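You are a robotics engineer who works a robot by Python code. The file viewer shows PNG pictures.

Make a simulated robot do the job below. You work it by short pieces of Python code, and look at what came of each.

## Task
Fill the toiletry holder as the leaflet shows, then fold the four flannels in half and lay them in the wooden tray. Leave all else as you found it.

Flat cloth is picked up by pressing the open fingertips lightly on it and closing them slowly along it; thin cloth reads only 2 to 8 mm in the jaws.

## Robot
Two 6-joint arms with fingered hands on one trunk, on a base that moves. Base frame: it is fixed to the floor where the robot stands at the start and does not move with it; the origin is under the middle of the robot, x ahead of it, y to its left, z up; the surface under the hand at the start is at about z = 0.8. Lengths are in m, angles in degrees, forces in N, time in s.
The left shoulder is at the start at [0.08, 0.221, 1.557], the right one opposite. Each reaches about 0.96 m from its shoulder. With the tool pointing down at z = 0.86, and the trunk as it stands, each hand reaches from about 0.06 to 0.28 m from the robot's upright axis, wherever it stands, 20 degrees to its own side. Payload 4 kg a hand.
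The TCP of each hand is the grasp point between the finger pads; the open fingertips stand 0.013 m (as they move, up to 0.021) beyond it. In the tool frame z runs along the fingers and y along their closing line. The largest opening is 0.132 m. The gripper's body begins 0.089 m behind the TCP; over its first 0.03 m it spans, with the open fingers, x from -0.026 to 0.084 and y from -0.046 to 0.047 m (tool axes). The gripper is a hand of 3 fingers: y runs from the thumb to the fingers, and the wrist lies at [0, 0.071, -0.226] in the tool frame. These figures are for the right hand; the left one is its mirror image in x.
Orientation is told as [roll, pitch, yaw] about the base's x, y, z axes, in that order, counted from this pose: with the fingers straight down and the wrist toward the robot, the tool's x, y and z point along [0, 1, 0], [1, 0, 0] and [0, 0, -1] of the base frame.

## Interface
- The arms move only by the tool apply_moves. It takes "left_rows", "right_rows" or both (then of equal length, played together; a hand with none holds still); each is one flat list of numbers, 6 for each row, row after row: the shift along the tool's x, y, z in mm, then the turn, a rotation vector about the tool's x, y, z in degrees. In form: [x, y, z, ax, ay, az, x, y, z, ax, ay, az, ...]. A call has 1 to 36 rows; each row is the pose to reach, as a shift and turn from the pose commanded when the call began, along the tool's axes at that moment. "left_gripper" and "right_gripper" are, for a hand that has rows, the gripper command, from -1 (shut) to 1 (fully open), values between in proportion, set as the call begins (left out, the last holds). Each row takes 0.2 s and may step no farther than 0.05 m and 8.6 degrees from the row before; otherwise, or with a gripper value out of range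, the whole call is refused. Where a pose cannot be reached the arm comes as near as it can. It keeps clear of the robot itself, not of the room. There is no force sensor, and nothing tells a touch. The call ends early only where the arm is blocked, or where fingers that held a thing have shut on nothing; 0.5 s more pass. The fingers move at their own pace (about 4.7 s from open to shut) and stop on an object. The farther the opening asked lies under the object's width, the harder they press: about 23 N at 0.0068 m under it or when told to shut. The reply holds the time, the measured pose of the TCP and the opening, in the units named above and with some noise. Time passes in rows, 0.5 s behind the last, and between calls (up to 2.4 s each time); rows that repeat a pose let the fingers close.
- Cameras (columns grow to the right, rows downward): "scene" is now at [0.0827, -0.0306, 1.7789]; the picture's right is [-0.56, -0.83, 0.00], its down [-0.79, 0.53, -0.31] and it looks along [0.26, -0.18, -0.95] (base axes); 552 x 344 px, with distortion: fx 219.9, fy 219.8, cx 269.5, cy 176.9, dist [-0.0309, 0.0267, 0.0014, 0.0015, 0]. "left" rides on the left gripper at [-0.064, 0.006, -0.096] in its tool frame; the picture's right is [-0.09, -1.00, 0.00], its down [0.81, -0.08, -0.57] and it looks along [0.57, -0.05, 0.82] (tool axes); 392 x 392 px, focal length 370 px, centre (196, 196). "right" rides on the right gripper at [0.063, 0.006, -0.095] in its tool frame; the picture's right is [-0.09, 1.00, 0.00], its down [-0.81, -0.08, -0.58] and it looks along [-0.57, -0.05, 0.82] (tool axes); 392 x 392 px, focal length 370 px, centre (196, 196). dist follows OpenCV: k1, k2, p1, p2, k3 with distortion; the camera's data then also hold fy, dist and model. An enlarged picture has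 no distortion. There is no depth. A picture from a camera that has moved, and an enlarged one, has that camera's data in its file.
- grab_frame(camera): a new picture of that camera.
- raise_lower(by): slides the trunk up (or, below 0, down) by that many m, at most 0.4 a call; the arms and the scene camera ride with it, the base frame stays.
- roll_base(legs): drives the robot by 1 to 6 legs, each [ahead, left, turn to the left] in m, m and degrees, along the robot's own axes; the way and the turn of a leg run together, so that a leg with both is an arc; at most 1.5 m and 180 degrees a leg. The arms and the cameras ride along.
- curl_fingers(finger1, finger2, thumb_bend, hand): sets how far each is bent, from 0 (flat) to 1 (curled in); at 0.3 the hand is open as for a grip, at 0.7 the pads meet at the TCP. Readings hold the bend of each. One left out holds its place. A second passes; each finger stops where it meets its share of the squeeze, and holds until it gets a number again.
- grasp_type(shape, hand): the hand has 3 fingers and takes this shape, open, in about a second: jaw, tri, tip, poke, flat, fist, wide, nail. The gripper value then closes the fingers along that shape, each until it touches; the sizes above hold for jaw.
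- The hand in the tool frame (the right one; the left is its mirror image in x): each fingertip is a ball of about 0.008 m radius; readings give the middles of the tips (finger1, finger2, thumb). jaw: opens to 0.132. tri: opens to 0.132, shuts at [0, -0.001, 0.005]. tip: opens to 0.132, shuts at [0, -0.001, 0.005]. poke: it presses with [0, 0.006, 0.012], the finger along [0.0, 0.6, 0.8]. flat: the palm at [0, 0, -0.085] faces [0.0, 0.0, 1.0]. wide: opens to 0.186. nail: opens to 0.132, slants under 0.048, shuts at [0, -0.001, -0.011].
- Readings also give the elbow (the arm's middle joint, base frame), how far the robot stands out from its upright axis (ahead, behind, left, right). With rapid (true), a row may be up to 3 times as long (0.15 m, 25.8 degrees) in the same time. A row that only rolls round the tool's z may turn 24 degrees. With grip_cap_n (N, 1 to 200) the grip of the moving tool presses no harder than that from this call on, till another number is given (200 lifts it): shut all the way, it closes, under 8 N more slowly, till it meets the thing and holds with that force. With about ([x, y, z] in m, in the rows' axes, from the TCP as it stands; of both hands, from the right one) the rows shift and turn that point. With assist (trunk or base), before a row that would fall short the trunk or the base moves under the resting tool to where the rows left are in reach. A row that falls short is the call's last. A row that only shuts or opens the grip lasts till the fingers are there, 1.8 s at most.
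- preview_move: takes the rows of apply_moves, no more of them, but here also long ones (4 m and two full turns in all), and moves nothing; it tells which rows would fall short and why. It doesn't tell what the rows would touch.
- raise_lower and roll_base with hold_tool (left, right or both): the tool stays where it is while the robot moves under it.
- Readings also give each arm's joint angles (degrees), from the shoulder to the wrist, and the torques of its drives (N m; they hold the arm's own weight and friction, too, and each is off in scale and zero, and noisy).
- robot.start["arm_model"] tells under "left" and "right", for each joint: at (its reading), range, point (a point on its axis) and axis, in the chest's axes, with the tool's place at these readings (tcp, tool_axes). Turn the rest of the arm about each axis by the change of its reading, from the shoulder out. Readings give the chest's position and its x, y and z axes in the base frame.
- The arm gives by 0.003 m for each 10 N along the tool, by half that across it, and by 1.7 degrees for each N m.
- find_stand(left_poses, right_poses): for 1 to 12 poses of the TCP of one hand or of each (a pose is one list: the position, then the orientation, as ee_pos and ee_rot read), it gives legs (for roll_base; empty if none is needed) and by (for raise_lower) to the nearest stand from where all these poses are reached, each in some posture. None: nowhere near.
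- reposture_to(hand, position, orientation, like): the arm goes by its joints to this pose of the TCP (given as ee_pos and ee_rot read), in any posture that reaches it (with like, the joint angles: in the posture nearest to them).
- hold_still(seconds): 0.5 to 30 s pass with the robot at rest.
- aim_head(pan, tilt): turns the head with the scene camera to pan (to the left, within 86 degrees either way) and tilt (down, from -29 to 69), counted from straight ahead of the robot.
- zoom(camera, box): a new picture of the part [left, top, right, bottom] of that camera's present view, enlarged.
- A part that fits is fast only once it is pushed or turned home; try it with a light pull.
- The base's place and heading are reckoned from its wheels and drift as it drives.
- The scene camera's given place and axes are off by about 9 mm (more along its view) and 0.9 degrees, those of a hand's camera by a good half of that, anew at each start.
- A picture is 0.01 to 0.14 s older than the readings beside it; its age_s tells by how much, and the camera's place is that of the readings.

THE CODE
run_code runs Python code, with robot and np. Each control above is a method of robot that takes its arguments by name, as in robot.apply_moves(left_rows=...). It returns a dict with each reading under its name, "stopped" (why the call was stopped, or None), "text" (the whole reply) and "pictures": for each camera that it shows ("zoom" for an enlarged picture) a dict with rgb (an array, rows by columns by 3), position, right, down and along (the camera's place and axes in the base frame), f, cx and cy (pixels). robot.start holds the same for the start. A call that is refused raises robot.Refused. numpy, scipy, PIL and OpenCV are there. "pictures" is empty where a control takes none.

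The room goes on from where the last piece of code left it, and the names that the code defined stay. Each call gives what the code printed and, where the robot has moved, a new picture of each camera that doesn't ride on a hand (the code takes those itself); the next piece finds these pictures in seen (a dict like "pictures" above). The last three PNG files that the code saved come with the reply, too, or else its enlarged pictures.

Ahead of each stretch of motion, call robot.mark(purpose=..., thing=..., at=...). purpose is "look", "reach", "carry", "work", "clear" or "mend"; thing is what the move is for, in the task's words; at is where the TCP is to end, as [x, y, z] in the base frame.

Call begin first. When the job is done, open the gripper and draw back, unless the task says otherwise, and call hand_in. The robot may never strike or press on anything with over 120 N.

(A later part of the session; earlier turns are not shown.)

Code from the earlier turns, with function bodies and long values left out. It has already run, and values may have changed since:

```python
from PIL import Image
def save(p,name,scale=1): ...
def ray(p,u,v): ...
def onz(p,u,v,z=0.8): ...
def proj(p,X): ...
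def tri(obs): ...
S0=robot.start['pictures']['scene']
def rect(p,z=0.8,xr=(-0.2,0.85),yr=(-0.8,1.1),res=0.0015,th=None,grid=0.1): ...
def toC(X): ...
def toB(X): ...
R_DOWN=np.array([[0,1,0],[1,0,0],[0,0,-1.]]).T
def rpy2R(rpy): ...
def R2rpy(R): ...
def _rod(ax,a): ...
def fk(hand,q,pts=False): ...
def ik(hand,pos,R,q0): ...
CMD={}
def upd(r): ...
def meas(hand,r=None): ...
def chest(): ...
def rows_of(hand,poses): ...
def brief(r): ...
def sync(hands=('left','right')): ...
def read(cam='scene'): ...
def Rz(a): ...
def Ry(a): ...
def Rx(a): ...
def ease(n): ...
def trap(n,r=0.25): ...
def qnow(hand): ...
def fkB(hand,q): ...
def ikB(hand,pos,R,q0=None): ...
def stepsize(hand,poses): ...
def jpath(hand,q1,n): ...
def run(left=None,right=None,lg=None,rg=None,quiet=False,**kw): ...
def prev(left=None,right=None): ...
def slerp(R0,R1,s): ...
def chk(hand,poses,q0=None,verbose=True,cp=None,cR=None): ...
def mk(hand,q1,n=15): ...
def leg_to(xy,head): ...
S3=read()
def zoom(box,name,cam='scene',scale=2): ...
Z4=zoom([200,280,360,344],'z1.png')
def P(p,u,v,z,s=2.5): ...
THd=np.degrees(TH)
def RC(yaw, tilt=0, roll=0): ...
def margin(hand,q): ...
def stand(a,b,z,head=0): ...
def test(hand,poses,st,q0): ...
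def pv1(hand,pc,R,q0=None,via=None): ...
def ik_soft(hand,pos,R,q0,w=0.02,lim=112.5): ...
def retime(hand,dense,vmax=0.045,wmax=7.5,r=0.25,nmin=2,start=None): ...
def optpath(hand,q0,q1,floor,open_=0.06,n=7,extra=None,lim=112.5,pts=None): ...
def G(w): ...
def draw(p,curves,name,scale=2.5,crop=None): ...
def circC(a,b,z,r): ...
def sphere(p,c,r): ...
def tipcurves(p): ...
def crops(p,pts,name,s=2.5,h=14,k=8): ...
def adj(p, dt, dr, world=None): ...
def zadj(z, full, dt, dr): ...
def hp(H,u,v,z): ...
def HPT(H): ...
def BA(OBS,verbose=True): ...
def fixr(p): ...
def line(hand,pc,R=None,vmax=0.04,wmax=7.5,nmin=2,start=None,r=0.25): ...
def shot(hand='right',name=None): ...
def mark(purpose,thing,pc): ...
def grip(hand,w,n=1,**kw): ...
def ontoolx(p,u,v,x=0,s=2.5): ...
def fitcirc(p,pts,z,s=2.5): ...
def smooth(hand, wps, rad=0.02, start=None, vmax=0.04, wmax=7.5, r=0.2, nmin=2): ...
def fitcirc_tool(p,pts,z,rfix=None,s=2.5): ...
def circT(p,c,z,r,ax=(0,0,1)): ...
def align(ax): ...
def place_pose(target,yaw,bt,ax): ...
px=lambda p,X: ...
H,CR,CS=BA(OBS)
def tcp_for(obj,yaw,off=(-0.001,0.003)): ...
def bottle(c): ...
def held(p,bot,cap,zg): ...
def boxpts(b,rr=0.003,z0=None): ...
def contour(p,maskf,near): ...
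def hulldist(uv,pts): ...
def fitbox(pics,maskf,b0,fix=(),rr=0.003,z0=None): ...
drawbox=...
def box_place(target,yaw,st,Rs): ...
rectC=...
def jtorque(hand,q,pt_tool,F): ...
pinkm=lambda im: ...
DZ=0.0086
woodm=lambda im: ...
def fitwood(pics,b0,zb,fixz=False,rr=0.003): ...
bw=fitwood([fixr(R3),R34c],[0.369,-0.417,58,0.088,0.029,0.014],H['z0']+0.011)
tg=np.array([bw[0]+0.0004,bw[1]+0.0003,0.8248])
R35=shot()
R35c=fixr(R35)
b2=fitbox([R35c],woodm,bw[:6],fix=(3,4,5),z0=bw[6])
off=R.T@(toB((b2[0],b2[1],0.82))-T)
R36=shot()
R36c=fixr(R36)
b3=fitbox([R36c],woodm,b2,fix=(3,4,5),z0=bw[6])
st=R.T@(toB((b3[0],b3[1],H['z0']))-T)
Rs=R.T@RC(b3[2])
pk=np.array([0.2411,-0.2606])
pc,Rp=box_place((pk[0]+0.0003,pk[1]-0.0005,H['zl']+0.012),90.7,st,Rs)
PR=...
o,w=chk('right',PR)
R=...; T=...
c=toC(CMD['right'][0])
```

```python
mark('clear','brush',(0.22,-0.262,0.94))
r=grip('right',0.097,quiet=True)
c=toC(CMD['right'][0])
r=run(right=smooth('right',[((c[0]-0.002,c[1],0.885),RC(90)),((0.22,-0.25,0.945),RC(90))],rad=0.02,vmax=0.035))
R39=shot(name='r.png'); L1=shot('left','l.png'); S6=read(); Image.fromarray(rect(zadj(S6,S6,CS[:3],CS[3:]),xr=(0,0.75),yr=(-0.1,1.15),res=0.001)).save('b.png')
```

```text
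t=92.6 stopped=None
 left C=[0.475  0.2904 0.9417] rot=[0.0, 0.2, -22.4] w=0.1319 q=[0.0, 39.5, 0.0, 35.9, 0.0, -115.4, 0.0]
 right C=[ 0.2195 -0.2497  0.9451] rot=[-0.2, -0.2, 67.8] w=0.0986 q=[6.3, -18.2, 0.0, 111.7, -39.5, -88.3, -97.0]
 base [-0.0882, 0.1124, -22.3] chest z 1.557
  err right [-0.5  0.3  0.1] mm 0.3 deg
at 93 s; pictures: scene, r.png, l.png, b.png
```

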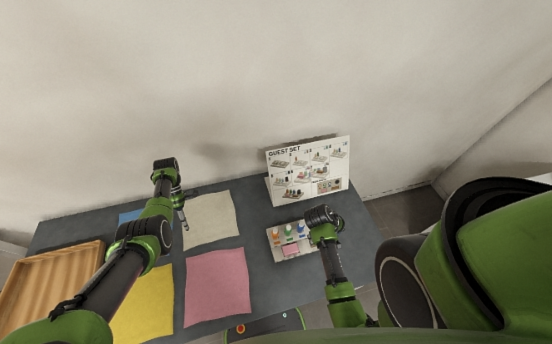

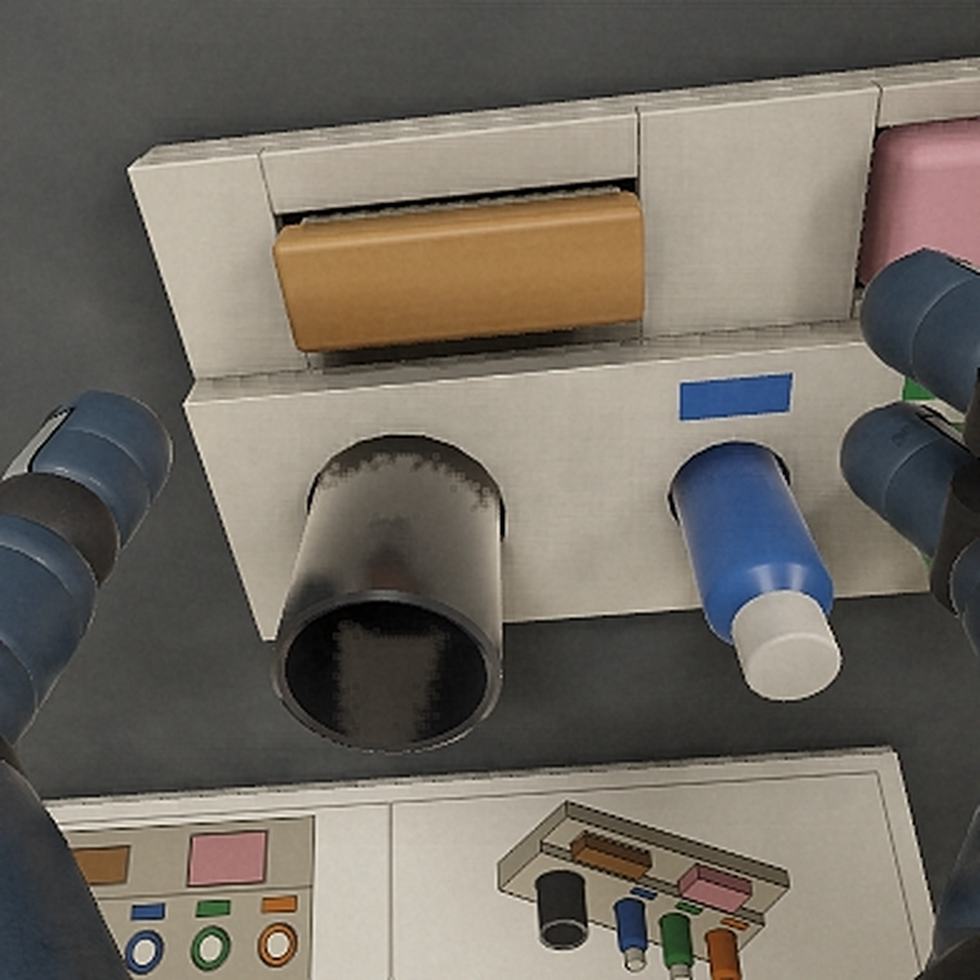

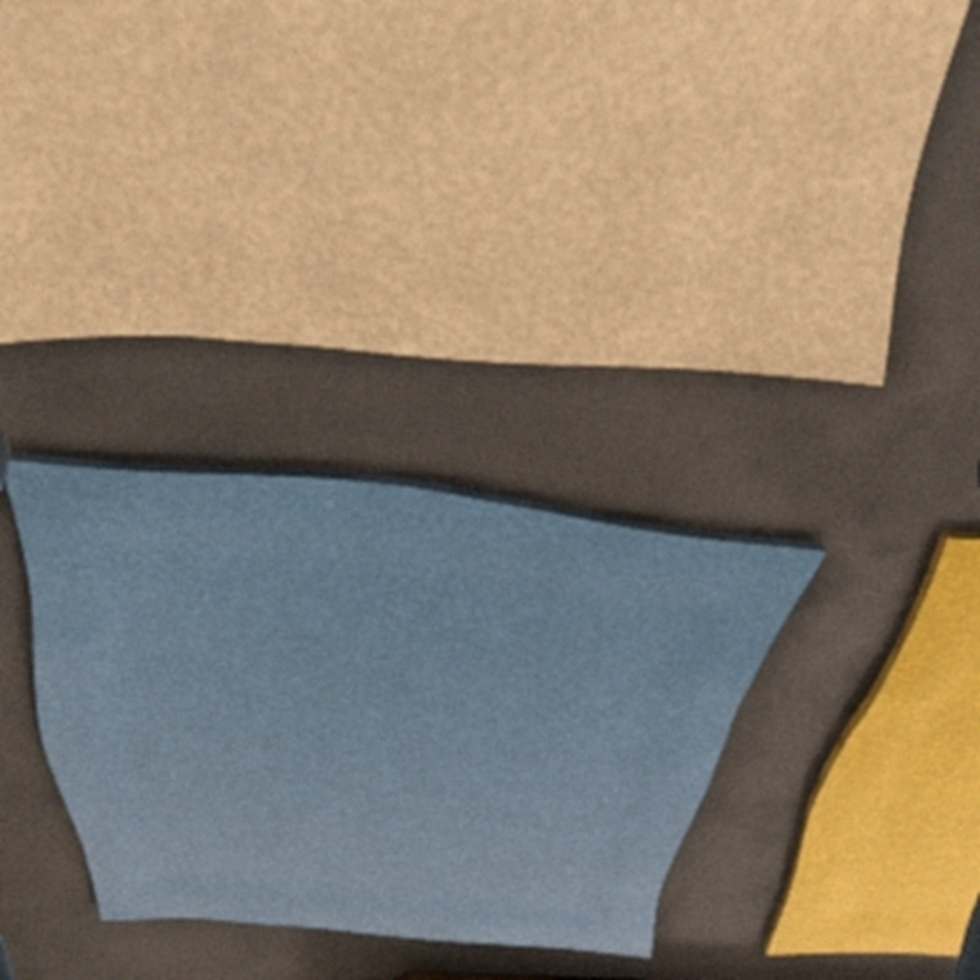

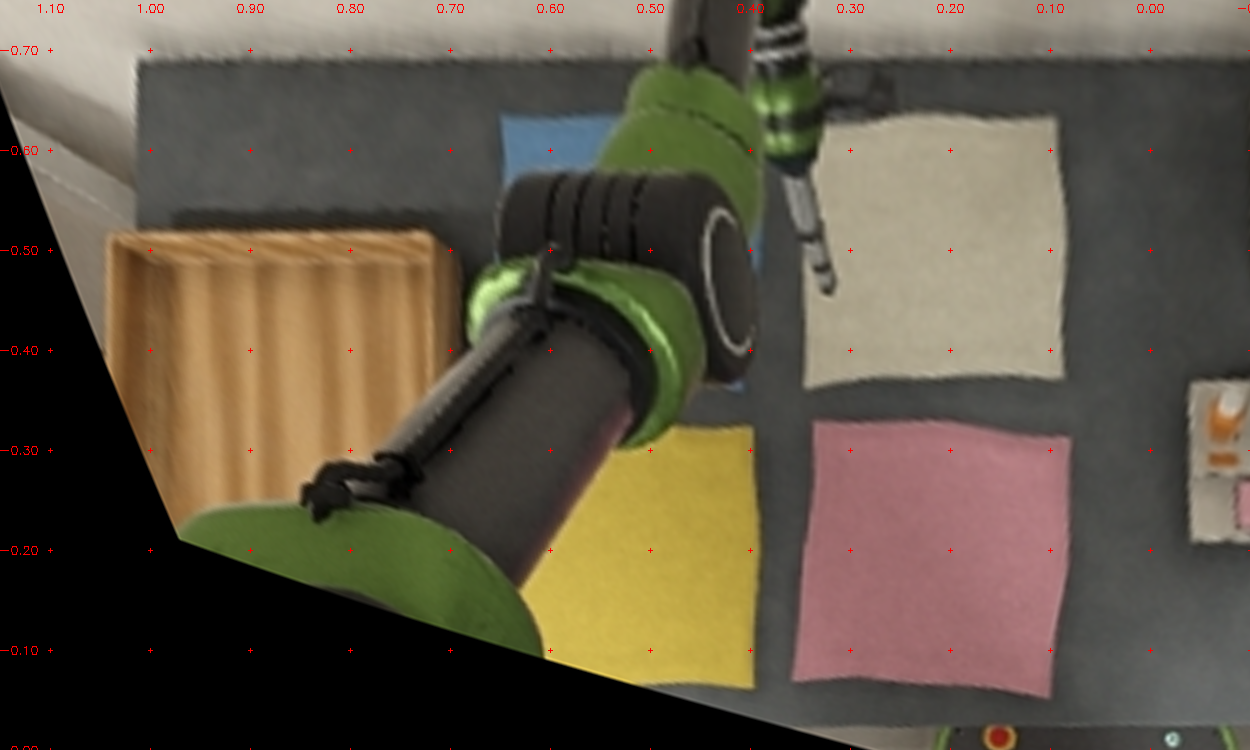

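```python
zoom([190,120,392,260],'z1.png','left',2.5); zoom([300,190,380,270],'z2.png','left',2)
# reach of the right hand (left is the mirror), hand 0.1 m right of the robot's middle
for dz in (-0.745,-0.66,-0.58,-0.5):
  print('dz',dz)
  for yaw,roll in ((0,0),(0,20),(0,40),(-90,0),(-135,0),(-150,0),(-160,0),(180,0),(165,0)):
    row=[]
    for x in (0.25,0.3,0.4,0.5,0.6,0.7,0.75):
        best=None; R=Rz(yaw)@Ry(-roll)@R_DOWN
        for q0 in ([0,0,0,90,0,-80,0],[0,0,0,90,30,-50,140],[0,0,0,90,-30,-50,-140]):
            q,e=ik('right',np.array([x,-0.1,dz]),R,q0)
            if best is None or e<best[1]: best=(q,e)
            if e<1e-3: break
        q=best[0]; row.append('%4.0f/%4.0f/%4.0f'%(q[3],q[5],q[6]) if best[1]<1e-3 else '       x      ')
    print('%4d %2d'%(yaw,roll),' | '.join(row))
```

```text
dz -0.745
   0  0   83/-108/  26 |   77/-109/  22 |   58/-107/  17 |        x       |        x       |        x       |        x      
   0 20   93/ -87/  34 |   89/ -90/  28 |   76/ -92/  20 |   56/ -89/  15 |        x       |        x       |        x      
   0 40   93/ -65/  56 |   91/ -67/  42 |   83/ -70/  27 |   68/ -70/  20 |   44/ -63/  16 |        x       |        x      
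 -90  0   93/ -63/  87 |   88/ -67/  86 |   75/ -70/  85 |   54/ -69/  80 |        x       |        x       |        x      
-135  0   95/ -28/ 150 |   92/ -34/ 140 |   82/ -40/ 131 |   65/ -41/ 126 |   34/ -34/ 113 |        x       |        x      
-150  0   95/ -26/-165 |        x       |   83/ -33/ 159 |   67/ -34/ 151 |   38/ -27/ 139 |        x       |        x      
-160  0   95/ -31/-138 |   92/ -30/-158 |        x       |   67/ -31/ 171 |   40/ -24/ 162 |        x       |        x      
 180  0   94/  47/  74 |   91/  42/  60 |   82/ -38/-138 |   67/ -34/-147 |   39/ -25/-148 |        x       |        x      
 165  0   93/ -59/ -92 |   90/ -53/-102 |   81/ -47/-116 |   65/ -42/-123 |   35/ -32/-119 |        x       |        x      
dz -0.66
   0  0        x       |        x       |        x       |        x       |        x       |        x       |        x      
   0 20  111/-100/  37 |  106/-104/  31 |   95/-107/  22 |   78/-106/  17 |   52/ -98/  13 |        x       |        x      
   0 40  112/ -78/  56 |  109/ -80/  42 |  101/ -84/  27 |   88/ -85/  20 |   70/ -82/  16 |   37/ -70/  13 |        x      
 -90  0  111/ -73/  97 |  106/ -77/  96 |   94/ -82/  95 |   77/ -82/  92 |   49/ -76/  85 |        x       |        x      
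-135  0  113/ -40/ 157 |  110/ -46/ 148 |  100/ -53/ 141 |   85/ -55/ 136 |   64/ -51/ 131 |        x       |        x      
-150  0  113/ -39/-169 |        x       |  101/ -47/ 164 |   87/ -48/ 158 |   66/ -45/ 152 |   24/ -30/ 139 |        x      
-160  0  113/ -43/-147 |  110/ -43/-163 |        x       |        x       |   67/ -43/ 168 |   27/ -28/ 160 |        x      
 180  0  112/ -57/-117 |  109/ -53/-130 |  100/ -51/-146 |   87/ -49/-155 |   67/ -44/-158 |   27/ -28/-155 |        x      
 165  0  111/ -69/-101 |  108/ -64/-112 |   99/ -59/-127 |   85/ -55/-134 |   65/ -49/-136 |   17/ -31/-124 |        x      
dz -0.58
   0  0        x       |        x       |        x       |        x       |        x       |        x       |        x      
   0 20  125/-113/  40 |        x       |        x       |        x       |   70/-113/  14 |   27/ -95/  11 |        x      
   0 40  127/ -90/  55 |  124/ -93/  42 |  115/ -97/  27 |  103/ -99/  20 |   85/ -96/  16 |   61/ -88/  13 |   41/ -80/  12
 -90  0  125/ -83/ 105 |  120/ -87/ 104 |  108/ -92/ 103 |   91/ -92/ 101 |   68/ -88/  95 |   15/ -71/  79 |        x      
-135  0  128/ -52/ 161 |  125/ -58/ 153 |  114/ -65/ 147 |  100/ -67/ 143 |   80/ -64/ 139 |   51/ -55/ 132 |        x      
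-150  0  128/ -51/-171 |        x       |  115/ -60/ 166 |  101/ -62/ 161 |   82/ -59/ 157 |   55/ -50/ 152 |   28/ -39/ 145
-160  0  128/ -54/-152 |  125/ -55/-166 |        x       |        x       |   83/ -57/ 170 |   56/ -48/ 166 |   31/ -37/ 162
 180  0  127/ -67/-124 |  124/ -64/-137 |  114/ -63/-151 |  101/ -62/-159 |   83/ -58/-162 |   56/ -48/-163 |   31/ -37/-162
 165  0  126/ -79/-110 |  123/ -74/-120 |  113/ -71/-134 |   99/ -68/-141 |   81/ -62/-143 |   53/ -52/-142 |   24/ -40/-136
dz -0.5
   0  0        x       |        x       |        x       |        x       |        x       |        x       |        x      
   0 20        x       |        x       |        x       |        x       |        x       |   51/-113/  12 |        x      
   0 40  140/-103/  55 |  137/-106/  42 |  127/-111/  27 |  114/-112/  20 |   97/-109/  16 |   75/-102/  13 |   60/ -96/  12
 -90  0  138/ -94/ 114 |  133/ -98/ 113 |  119/-102/ 112 |  102/-102/ 109 |   81/ -98/ 104 |   49/ -88/  95 |        x      
-135  0  141/ -66/ 164 |  137/ -71/ 157 |  126/ -78/ 152 |  111/ -79/ 148 |   92/ -76/ 145 |   66/ -68/ 139 |   48/ -61/ 135
-150  0  141/ -64/-172 |        x       |  127/ -74/ 169 |  112/ -75/ 164 |   94/ -71/ 161 |   69/ -63/ 156 |   52/ -56/ 153
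-160  0  141/ -67/-157 |  138/ -69/-168 |        x       |        x       |   94/ -70/ 172 |   70/ -62/ 169 |   53/ -55/ 167
 180  0  140/ -79/-132 |  136/ -77/-143 |  126/ -77/-156 |  112/ -75/-162 |   94/ -71/-165 |   70/ -62/-166 |   53/ -55/-166
 165  0  139/ -90/-118 |  135/ -86/-128 |  125/ -83/-140 |  111/ -80/-146 |   92/ -74/-149 |   68/ -65/-148 |   51/ -58/-146
at 93 s; pictures: z1.png, z2.png
```

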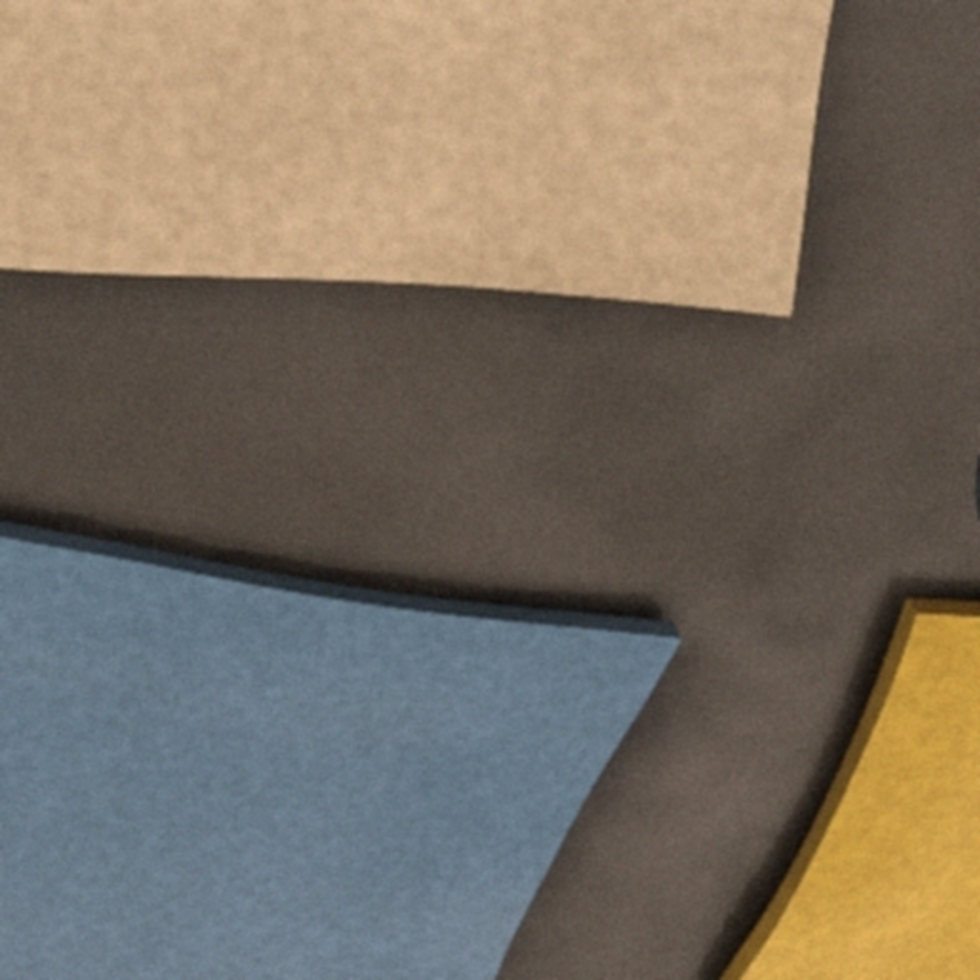

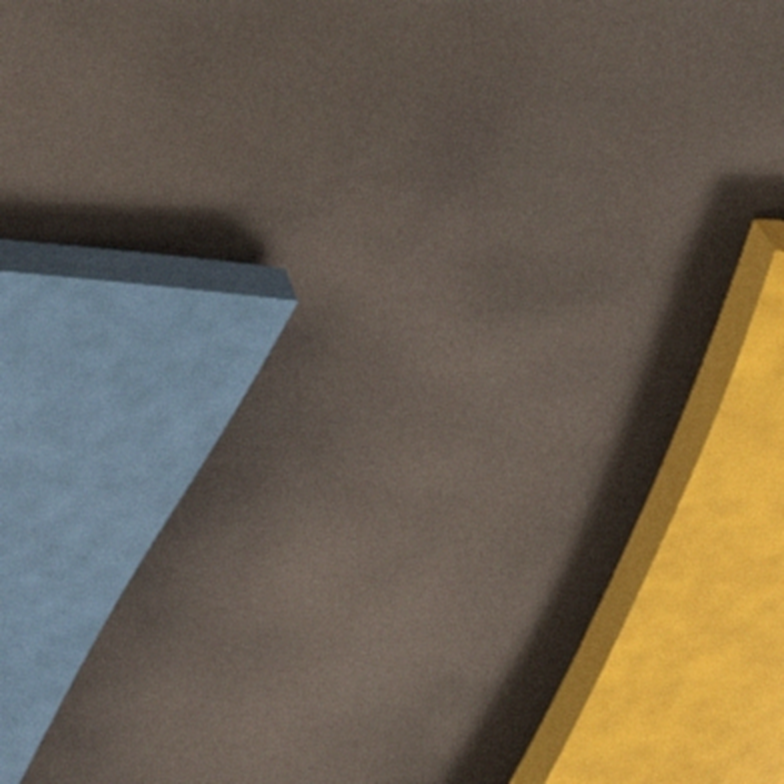

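```python
print('right leg foot',[P(Z4,u,v,0,2) for u,v in [(905,110),(920,150),(945,145)]],'left leg',[P(S3,u,v,0) for u,v in [(318,836),(318,858)]], [P(S0,u,v,0) for u,v in [(10,790)]])
print('base front',[P(Z4,u,v,z,2) for z in (0.25,0.3) for u,v in [(400,340),(170,560)]])
def RH(hand,tilt=0,toe=0):
    # thumb away from the robot; tilt>0: the tips point toward the robot
    sg=1 if hand=='right' else -1
    return Rz(THd)@Ry(tilt)@Rz(sg*(180-toe))@R_DOWN
print(RH('right',30)[:,2]@Rz(THd))
for zc in (1.45,1.41):
  for toe in (0,6):
    st_=stand(-0.24,0.22,zc); print(zc,toe)
    for (a,z,t) in [(0.09,0.815,0),(0.09,0.90,0),(0.2,0.95,20),(0.3,0.88,40),(0.33,0.83,40),(0.37,0.88,40),(0.40,0.815,0),(0.40,0.87,0),(0.2,1.03,0),(0.42,1.0,0),(0.44,0.95,0),(0.42,0.95,-20),(0.13,0.83,0)]:
        (q,e),=test('right',[((a,0.12,z),RH('right',t,toe))],st_,[0,0,0,90,-20,-50,-140]); print('  ',a,z,t,q.round(0),'%.4f'%e)
```

```text
right leg foot [array([ 0.0892, -0.5031,  0.    ]), array([ 0.0468, -0.502 ,  0.    ]), array([ 0.0444, -0.5308,  0.    ])] left leg [array([0.0821, 0.9764, 0.    ]), array([0.0333, 0.9706, 0.    ])] [array([0.0445, 1.8815, 0.    ])]
base front [array([-0.0039,  0.0869,  0.25  ]), array([-0.1085,  0.3072,  0.25  ]), array([-0.0083,  0.0857,  0.3   ]), array([-0.1095,  0.2989,  0.3   ])]
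[-0.5   -0.    -0.866]
1.45 0
   0.09 0.815 0 [ -34.  -25.    0.  112.  -26.  -56. -137.] 0.0000
   0.09 0.9 0 [ -34.  -25.    0.  127.  -23.  -68. -144.] 0.0000
   0.2 0.95 20 [ -18.    4.    0.  110.   -6.  -95. -164.] 0.0000
   0.3 0.88 40 [ -12.   31.    0.   57.    0.  -88. -168.] 0.0000
   0.33 0.83 40 [ -12.   46.    0.   21.    0.  -67. -168.] 0.0000
   0.37 0.88 40 [ -11.   55.    0.   12.   -0.  -67. -169.] 0.0034
   0.4 0.815 0 [ -14.   21.    0.   63.  -12.  -46. -160.] 0.0000
   0.4 0.87 0 [ -14.   20.    0.   74.  -11.  -55. -163.] 0.0000
   0.2 1.03 0 [ -23.   -2.    0.  130.  -14.  -90. -162.] 0.0000
   0.42 1.0 0 [ -13.   25.    0.   87.   -9.  -74. -167.] 0.0000
   0.44 0.95 0 [ -13.   27.    0.   76.   -9.  -64. -166.] 0.0000
   0.42 0.95 -20 [ -15.   12.    0.   92.  -19.  -47. -159.] 0.0000
   0.13 0.83 0 [ -29.  -20.    0.  111.  -22.  -57. -145.] 0.0000
1.45 6
   0.09 0.815 0 [ -35.  -24.    0.  112.  -30.  -59. -130.] 0.0000
   0.09 0.9 0 [ -35.  -24.    0.  126.  -27.  -72. -137.] 0.0000
   0.2 0.95 20 [ -19.    4.    0.  110.  -10.  -97. -158.] 0.0000
   0.3 0.88 40 [ -13.   31.    0.   56.   -4.  -89. -162.] 0.0000
   0.33 0.83 40 [ -12.   48.    0.   16.   -4.  -66. -161.] 0.0000
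   0.37 0.88 40 [ -12.   55.    0.   12.   -4.  -67. -162.] 0.0044
   0.4 0.815 0 [ -15.   21.    0.   62.  -18.  -47. -151.] 0.0000
   0.4 0.87 0 [ -15.   20.    0.   74.  -16.  -57. -155.] 0.0000
   0.2 1.03 0 [ -24.   -2.    0.  130.  -19.  -92. -157.] 0.0000
   0.42 1.0 0 [ -14.   26.    0.   87.  -13.  -75. -161.] 0.0000
   0.44 0.95 0 [ -14.   27.    0.   76.  -14.  -65. -159.] 0.0000
   0.42 0.95 -20 [ -16.   12.    0.   92.  -24.  -48. -150.] 0.0000
   0.13 0.83 0 [ -30.  -19.    0.  111.  -26.  -60. -137.] 0.0000
1.41 0
   0.09 0.815 0 [ -34.  -25.    0.  119.  -24.  -61. -141.] 0.0000
   0.09 0.9 0 [ -34.  -24.    0.  133.  -22.  -75. -147.] 0.0000
   0.2 0.95 20 [ -18.    6.    0.  115.   -6. -102. -164.] 0.0000
   0.3 0.88 40 [ -12.   30.    0.   65.    0.  -95. -168.] 0.0000
   0.33 0.83 40 [ -12.   39.    0.   42.    0.  -80. -168.] 0.0000
   0.37 0.88 40 [ -11.   47.    0.   34.    0.  -82. -169.] 0.0000
   0.4 0.815 0 [ -14.   20.    0.   71.  -11.  -53. -162.] 0.0000
   0.4 0.87 0 [ -14.   20.    0.   81.  -10.  -62. -164.] 0.0000
   0.2 1.03 0 [ -23.    2.    0.  134.  -14.  -98. -164.] 0.0000
   0.42 1.0 0 [ -13.   27.    0.   91.   -9.  -79. -168.] 0.0000
   0.44 0.95 0 [ -13.   28.    0.   81.   -9.  -70. -167.] 0.0000
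   0.42 0.95 -20 [ -15.   13.    0.   97.  -17.  -53. -162.] 0.0000
   0.13 0.83 0 [ -29.  -20.    0.  118.  -20.  -63. -148.] 0.0000
1.41 6
   0.09 0.815 0 [ -35.  -25.    0.  119.  -28.  -65. -133.] 0.0000
   0.09 0.9 0 [ -35.  -23.    0.  132.  -26.  -78. -140.] 0.0000
   0.2 0.95 20 [ -19.    7.    0.  114.  -10. -103. -160.] 0.0000
   0.3 0.88 40 [ -13.   31.    0.   64.   -4.  -96. -163.] 0.0000
   0.33 0.83 40 [ -12.   39.    0.   41.   -4.  -81. -162.] 0.0000
   0.37 0.88 40 [ -12.   48.    0.   33.   -4.  -82. -163.] 0.0000
   0.4 0.815 0 [ -15.   20.    0.   71.  -16.  -54. -154.] 0.0000
   0.4 0.87 0 [ -15.   20.    0.   80.  -15.  -63. -157.] 0.0000
   0.2 1.03 0 [ -24.    2.    0.  133.  -19.  -99. -159.] 0.0000
   0.42 1.0 0 [ -14.   28.    0.   90.  -13.  -80. -162.] 0.0000
   0.44 0.95 0 [ -14.   28.    0.   81.  -13.  -71. -160.] 0.0000
   0.42 0.95 -20 [ -16.   13.    0.   97.  -22.  -54. -153.] 0.0000
   0.13 0.83 0 [ -30.  -19.    0.  117.  -24.  -66. -140.] 0.0000
at 93 s; pictures: none, as the robot has not moved
```

```python
def roll_to(a,b,head=None,**kw):
    old={h:meas(h) for h in ('left','right')}; oc={h:CMD[h] for h in CMD}; c0,R0_=chest()
    r=upd(robot.roll_base(legs=[leg_to(toB((a,b)),THd if head is None else head)],**kw))
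    for h in ('left','right'):
        m=meas(h); dR=m[1]@old[h][1].T
        CMD[h]=(m[0]+(oc[h][0]-old[h][0]),dR@oc[h][1])
    print('base C',toC(r['robot x, y, heading'][:2]),r['robot x, y, heading'][2],r['stopped']); return r
sync(['left'])
mark('reach','pink flannel',(0.09,0.215,0.82))
r=roll_to(-0.26,0.215)
r=upd(robot.aim_head(pan=12,tilt=60)); print(brief(r))
S7=read(); save(S7,'s.png',2.5)
```

```text
base C [-0.2586  0.2188] -22.0 None
t=96.4 stopped=None
 left C=[0.3405 0.4383 0.9416] rot=[0.0, 0.2, -22.2] w=0.1319 q=[0.0, 39.4, 0.0, 36.0, 0.0, -115.5, 0.0]
 right C=[ 0.0866 -0.1027  0.9451] rot=[-0.2, -0.2, 68.0] w=0.0986 q=[6.4, -18.2, 0.0, 111.7, -39.4, -88.3, -97.1]
 base [-0.1562, 0.3006, -22.0] chest z 1.557
at 96 s; pictures: scene, s.png
```

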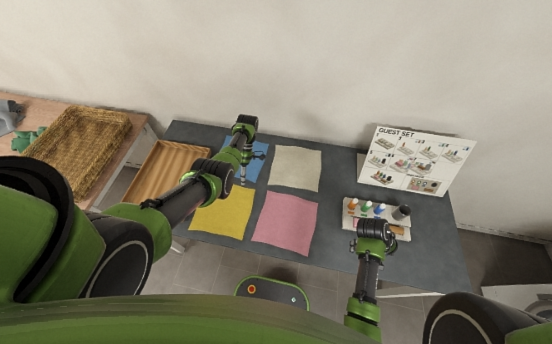

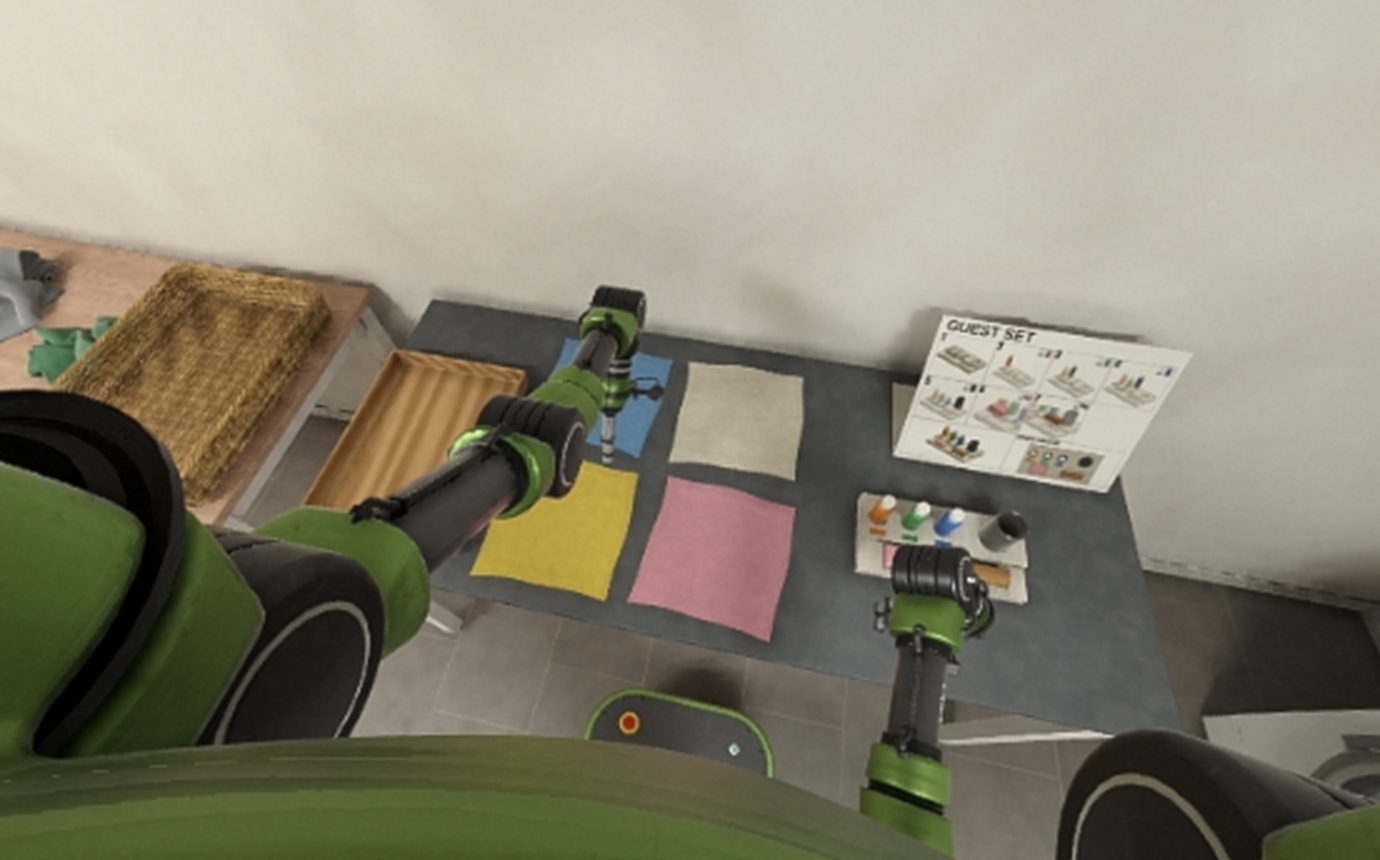

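```python
def fixs(p,full=None):
    q=zadj(p,full or p,CS[:3],CS[3:]); q['position']=q['position']+[0,0,DZ]; return q
S7c=fixs(S7); print('side table',P(S7c,215,528,0.8),P(S7c,372,288,0.8),'leg',P(S7c,458,630,0))
Z8=zoom([180,125,330,265],'z1.png',scale=2); Z8c=fixs(Z8,S7)
Image.fromarray(rect(Z8c,z=0.805,xr=(0,0.7),yr=(0,0.75),res=0.0007,grid=0.05)).save('b.png')
Image.fromarray(rect(S7c,z=0.853,xr=(0,0.7),yr=(0.5,1.3),res=0.001,grid=0.05)).save('a.png')
```

```text
side table [0.0329 1.1791 0.8   ] [0.6857 1.1861 0.8   ] leg [0.039  0.9682 0.    ]
at 96 s; pictures: z1.png, b.png, a.png
```

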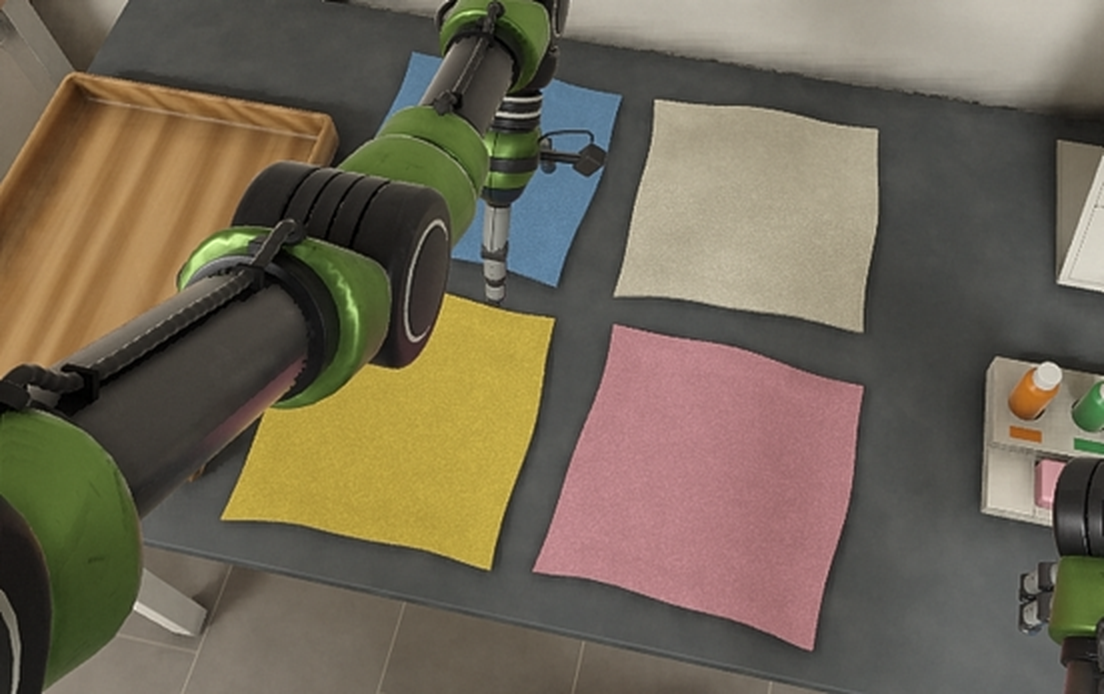

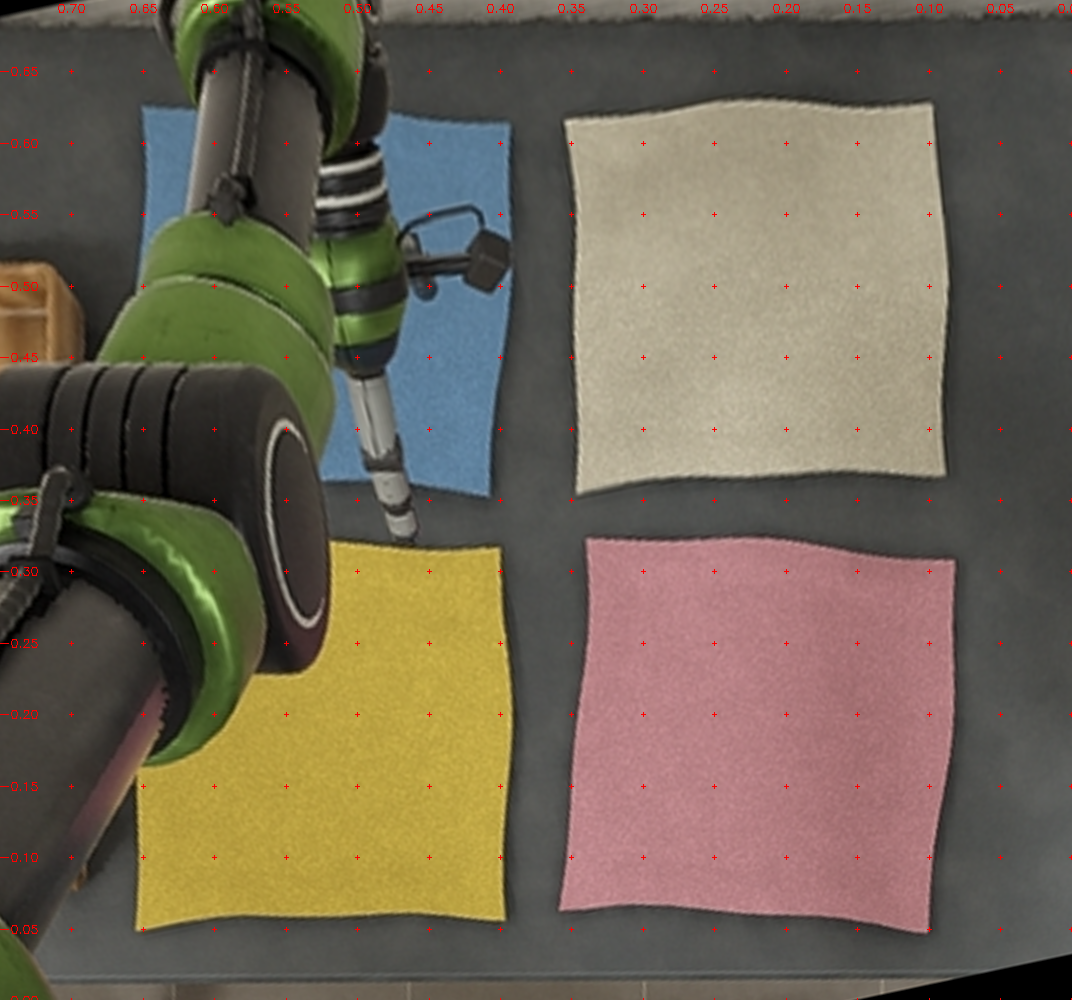

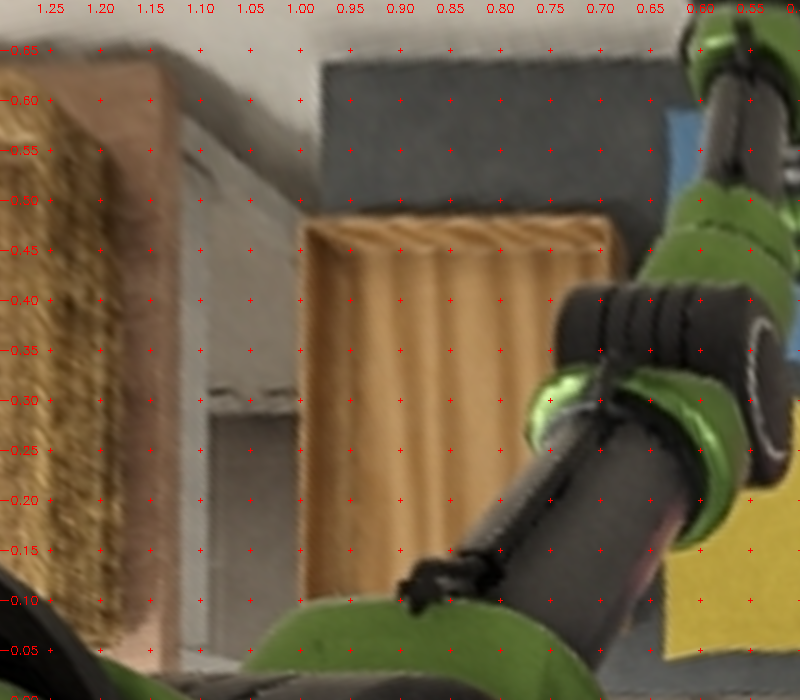

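```python
TOE=5
def ikH(hand,pc,R):
    return ikB(hand,toB(pc),R,[-30,-20,0,115,-25,-60,-140])
tr=np.array([0.091,0.129,1.03]); tl=np.array([0.104,0.326,1.03])
qr,e1=ikH('right',tr,RH('right',0,TOE)); ql,e2=ikH('left',tl,RH('left',0,TOE)); print(qr,e1,ql,e2)
dR,QR=optpath('right',qnow('right'),qr,lambda pc:0.92,open_=0.05); dR[-1]=(toB(tr),RH('right',0,TOE))
dL,QL=optpath('left',qnow('left'),ql,lambda pc:0.875,open_=0.07); dL[-1]=(toB(tl),RH('left',0,TOE))
def resample(hand,dense,n,vmax=0.045,wmax=7.5,r=0.2):
    return retime(hand,dense,vmax,wmax,r=r,nmin=n)
PL=retime('left',dL,0.047,8.2,r=0.15); PR=retime('right',dR,0.047,8.2,r=0.15,nmin=len(PL)); print(len(PL),len(PR))
for (a,Ra),(b,Rb) in zip(PL,PR): print(toC(a),R2rpy(Ra).round(0),toC(a+Ra@[0,0.071,-0.226])[:2],'|',toC(b),toC(b+Rb@[0,0.071,-0.226])[:2])
print(stepsize('left',PL),stepsize('right',PR)); chk('left',PL); chk('right',PR); prev(PL,PR)
```

```text
[ -34.7903  -20.127     0.      127.115   -25.1901  -75.7393 -140.6854] 1.1047543788804915e-13 [ -28.6924  -20.1461    0.      127.0937  -21.7165  -73.2361 -146.5073] 8.253100471866806e-14
27 27
[0.3415 0.4373 0.9408] [ -0.  -1. -23.] [0.4104 0.4378] | [ 0.0865 -0.1021  0.9454] [ 0.0858 -0.032 ]
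[0.3426 0.4351 0.9386] [ -1.  -3. -25.] [0.4034 0.4371] | [ 0.0834 -0.0983  0.9474] [ 0.0805 -0.0294]
[0.3385 0.4297 0.9345] [ -3.  -4. -29.] [0.3956 0.4349] | [ 0.0842 -0.0918  0.9491] [ 0.0796 -0.0242]
[0.3321 0.4222 0.9299] [ -5.  -6. -35.] [0.3841 0.4318] | [ 0.0853 -0.0828  0.9517] [ 0.0784 -0.0169]
[0.327  0.414  0.9257] [ -7.  -9. -42.] [0.3706 0.4281] | [ 0.0864 -0.0725  0.9547] [ 0.0768 -0.0087]
[0.3206 0.406  0.9233] [ -8. -12. -49.] [0.3564 0.4242] | [ 0.0874 -0.0623  0.9578] [ 0.0751 -0.0005]
[0.3128 0.3983 0.9225] [ -9. -15. -56.] [0.3418 0.4199] | [ 0.0883 -0.0521  0.9609] [0.0732 0.0076]
[0.3039 0.3909 0.9232] [ -8. -17. -64.] [0.3268 0.4152] | [ 0.0892 -0.042   0.9641] [0.0713 0.0155]
[0.2941 0.3838 0.9251] [ -8. -20. -71.] [0.3114 0.4102] | [ 0.09   -0.0319  0.9674] [0.0692 0.0234]
[0.2835 0.3772 0.9281] [ -6. -22. -79.] [0.2959 0.4047] | [ 0.0907 -0.0219  0.9708] [0.067  0.0311]
[0.2723 0.3709 0.932 ] [ -5. -23. -88.] [0.2801 0.3988] | [ 0.0913 -0.0119  0.9742] [0.0647 0.0388]
[0.2607 0.365  0.9367] [ -3. -24. -96.] [0.2642 0.3925] | [ 0.0918 -0.0019  0.9777] [0.0623 0.0463]
[0.2488 0.3595 0.9419] [  -1.  -24. -105.] [0.2481 0.3859] | [0.0922 0.0081 0.9813] [0.0598 0.0537]
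[0.2366 0.3545 0.9477] [   1.  -23. -113.] [0.2317 0.3791] | [0.0926 0.018  0.9849] [0.0571 0.0611]
[0.2243 0.3499 0.9538] [   3.  -22. -122.] [0.2152 0.3722] | [0.0929 0.028  0.9886] [0.0543 0.0683]
[0.2119 0.3457 0.9603] [   5.  -21. -130.] [0.1983 0.3651] | [0.0931 0.038  0.9924] [0.0515 0.0755]
[0.1995 0.3419 0.9671] [   6.  -19. -138.] [0.1812 0.3582] | [0.0933 0.0479 0.9963] [0.0484 0.0825]
[0.1872 0.3386 0.9742] [   7.  -17. -146.] [0.1637 0.3514] | [0.0933 0.058  1.0002] [0.0453 0.0895]
[0.1749 0.3356 0.9815] [   7.  -15. -154.] [0.1459 0.345 ] | [0.0933 0.068  1.0042] [0.0421 0.0963]
[0.1627 0.333  0.9891] [   7.  -12. -161.] [0.1277 0.3389] | [0.0932 0.0781 1.0083] [0.0387 0.1031]
[0.1506 0.3309 0.9969] [   6.  -10. -168.] [0.1092 0.3335] | [0.0929 0.0882 1.0124] [0.0352 0.1098]
[0.1386 0.3291 1.0049] [   5.   -7. -176.] [0.0904 0.3287] | [0.0926 0.0984 1.0167] [0.0316 0.1163]
[0.1268 0.3277 1.0131] [  4.  -4. 177.] [0.0714 0.3248] | [0.0922 0.1086 1.0211] [0.0279 0.1228]
[0.1168 0.3268 1.0204] [  2.  -2. 171.] [0.0547 0.3221] | [0.0917 0.1175 1.0249] [0.0246 0.1283]
[0.1096 0.3263 1.0257] [  1.  -1. 166.] [0.0428 0.3207] | [0.0913 0.1239 1.0277] [0.0222 0.1321]
[0.1054 0.3261 1.0289] [  0.  -0. 164.] [0.0357 0.32  ] | [0.0911 0.1277 1.0294] [0.0208 0.1344]
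[0.104 0.326 1.03 ] [ -0.   0. 163.] [0.0333 0.3198] | [0.091 0.129 1.03 ] [0.0203 0.1352]
(np.float64(0.01463799686548188), np.float64(7.937940630639704)) (np.float64(0.01113341267230731), np.float64(3.7184652579885196))
left worst 0.0000 min [ -29.  -20.    0.   33.  -22. -114. -147.] max [ -0.  41.   0. 127.  -0. -73.  -1.] maxstep [2. 3. 0. 5. 2. 2. 8.]
right worst 0.0000 min [ -35.  -21.    0.  111.  -40.  -89. -141.] max [  6. -18.   0. 127. -25. -76. -97.] maxstep [2. 1. 0. 1. 1. 1. 2.]
every row is in reach
left fingertips at the last pose, as now bent (base frame): [[0.151, 0.297, 1.026], [0.144, 0.274, 1.026], [0.29, 0.241, 1.027]]
right fingertips at the last pose, as now bent (base frame): [[0.075, 0.102, 1.026], [0.086, 0.123, 1.026], [0.183, 0.06, 1.027]]
at 96 s; pictures: scene
```

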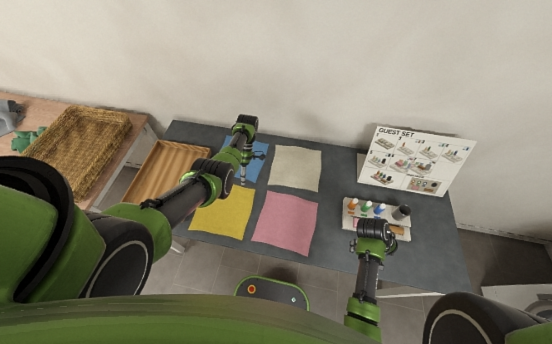

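```python
mark('reach','pink flannel',(0.091,0.129,0.816))
r=run(left=PL,right=PR,lg=G(0.048),rg=G(0.048),grip_cap_n=200)
def trunk(by,**kw):
    old={h:meas(h) for h in ('left','right')}; r=upd(robot.raise_lower(by=by,**kw))
    for h in ('left','right'): CMD[h]=(CMD[h][0]+(meas(h)[0]-old[h][0])*[0,0,1],CMD[h][1])
    print(brief(r)); return r
r=trunk(-0.15)
R40=shot('right','r.png'); L2=shot('left'); draw(L2,tipcurves(L2),'l.png'); print(r['left_fingertips'],r['right_fingertips'])
```

```text
t=103.1 stopped=None
 left C=[0.1016 0.3267 1.0311] rot=[0.2, 0.0, 162.5] w=0.0469 q=[-29.0, -20.9, 0.0, 127.9, -21.8, -73.2, -146.3]
 right C=[0.0884 0.1292 1.031 ] rot=[-0.1, 0.3, 152.7] w=0.0483 q=[-35.5, -21.0, 0.0, 128.0, -25.8, -75.6, -139.9]
 base [-0.1562, 0.3006, -22.0] chest z 1.557
  err left [-2.4  0.7  1.1] mm 0.3 deg
  err right [-2.6  0.2  1. ] mm 0.3 deg
t=105.7 stopped=None
 left C=[0.1022 0.3263 0.8811] rot=[0.2, 0.0, 162.5] w=0.0469 q=[-29.1, -20.8, 0.0, 127.8, -21.8, -73.1, -146.2]
 right C=[0.0886 0.1295 0.8816] rot=[-0.1, 0.3, 152.7] w=0.0483 q=[-35.5, -20.9, 0.0, 127.9, -25.8, -75.6, -139.9]
 base [-0.1562, 0.3006, -22.0] chest z 1.407
[[-0.0117, 0.032, 0.0051], [0.0114, 0.0328, 0.0055], [0.0001, -0.0328, 0.004]] [[0.0119, 0.0314, 0.0054], [-0.0129, 0.0318, 0.005], [0.0004, -0.0324, 0.0037]]
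at 106 s; pictures: scene, r.png, l.png
```

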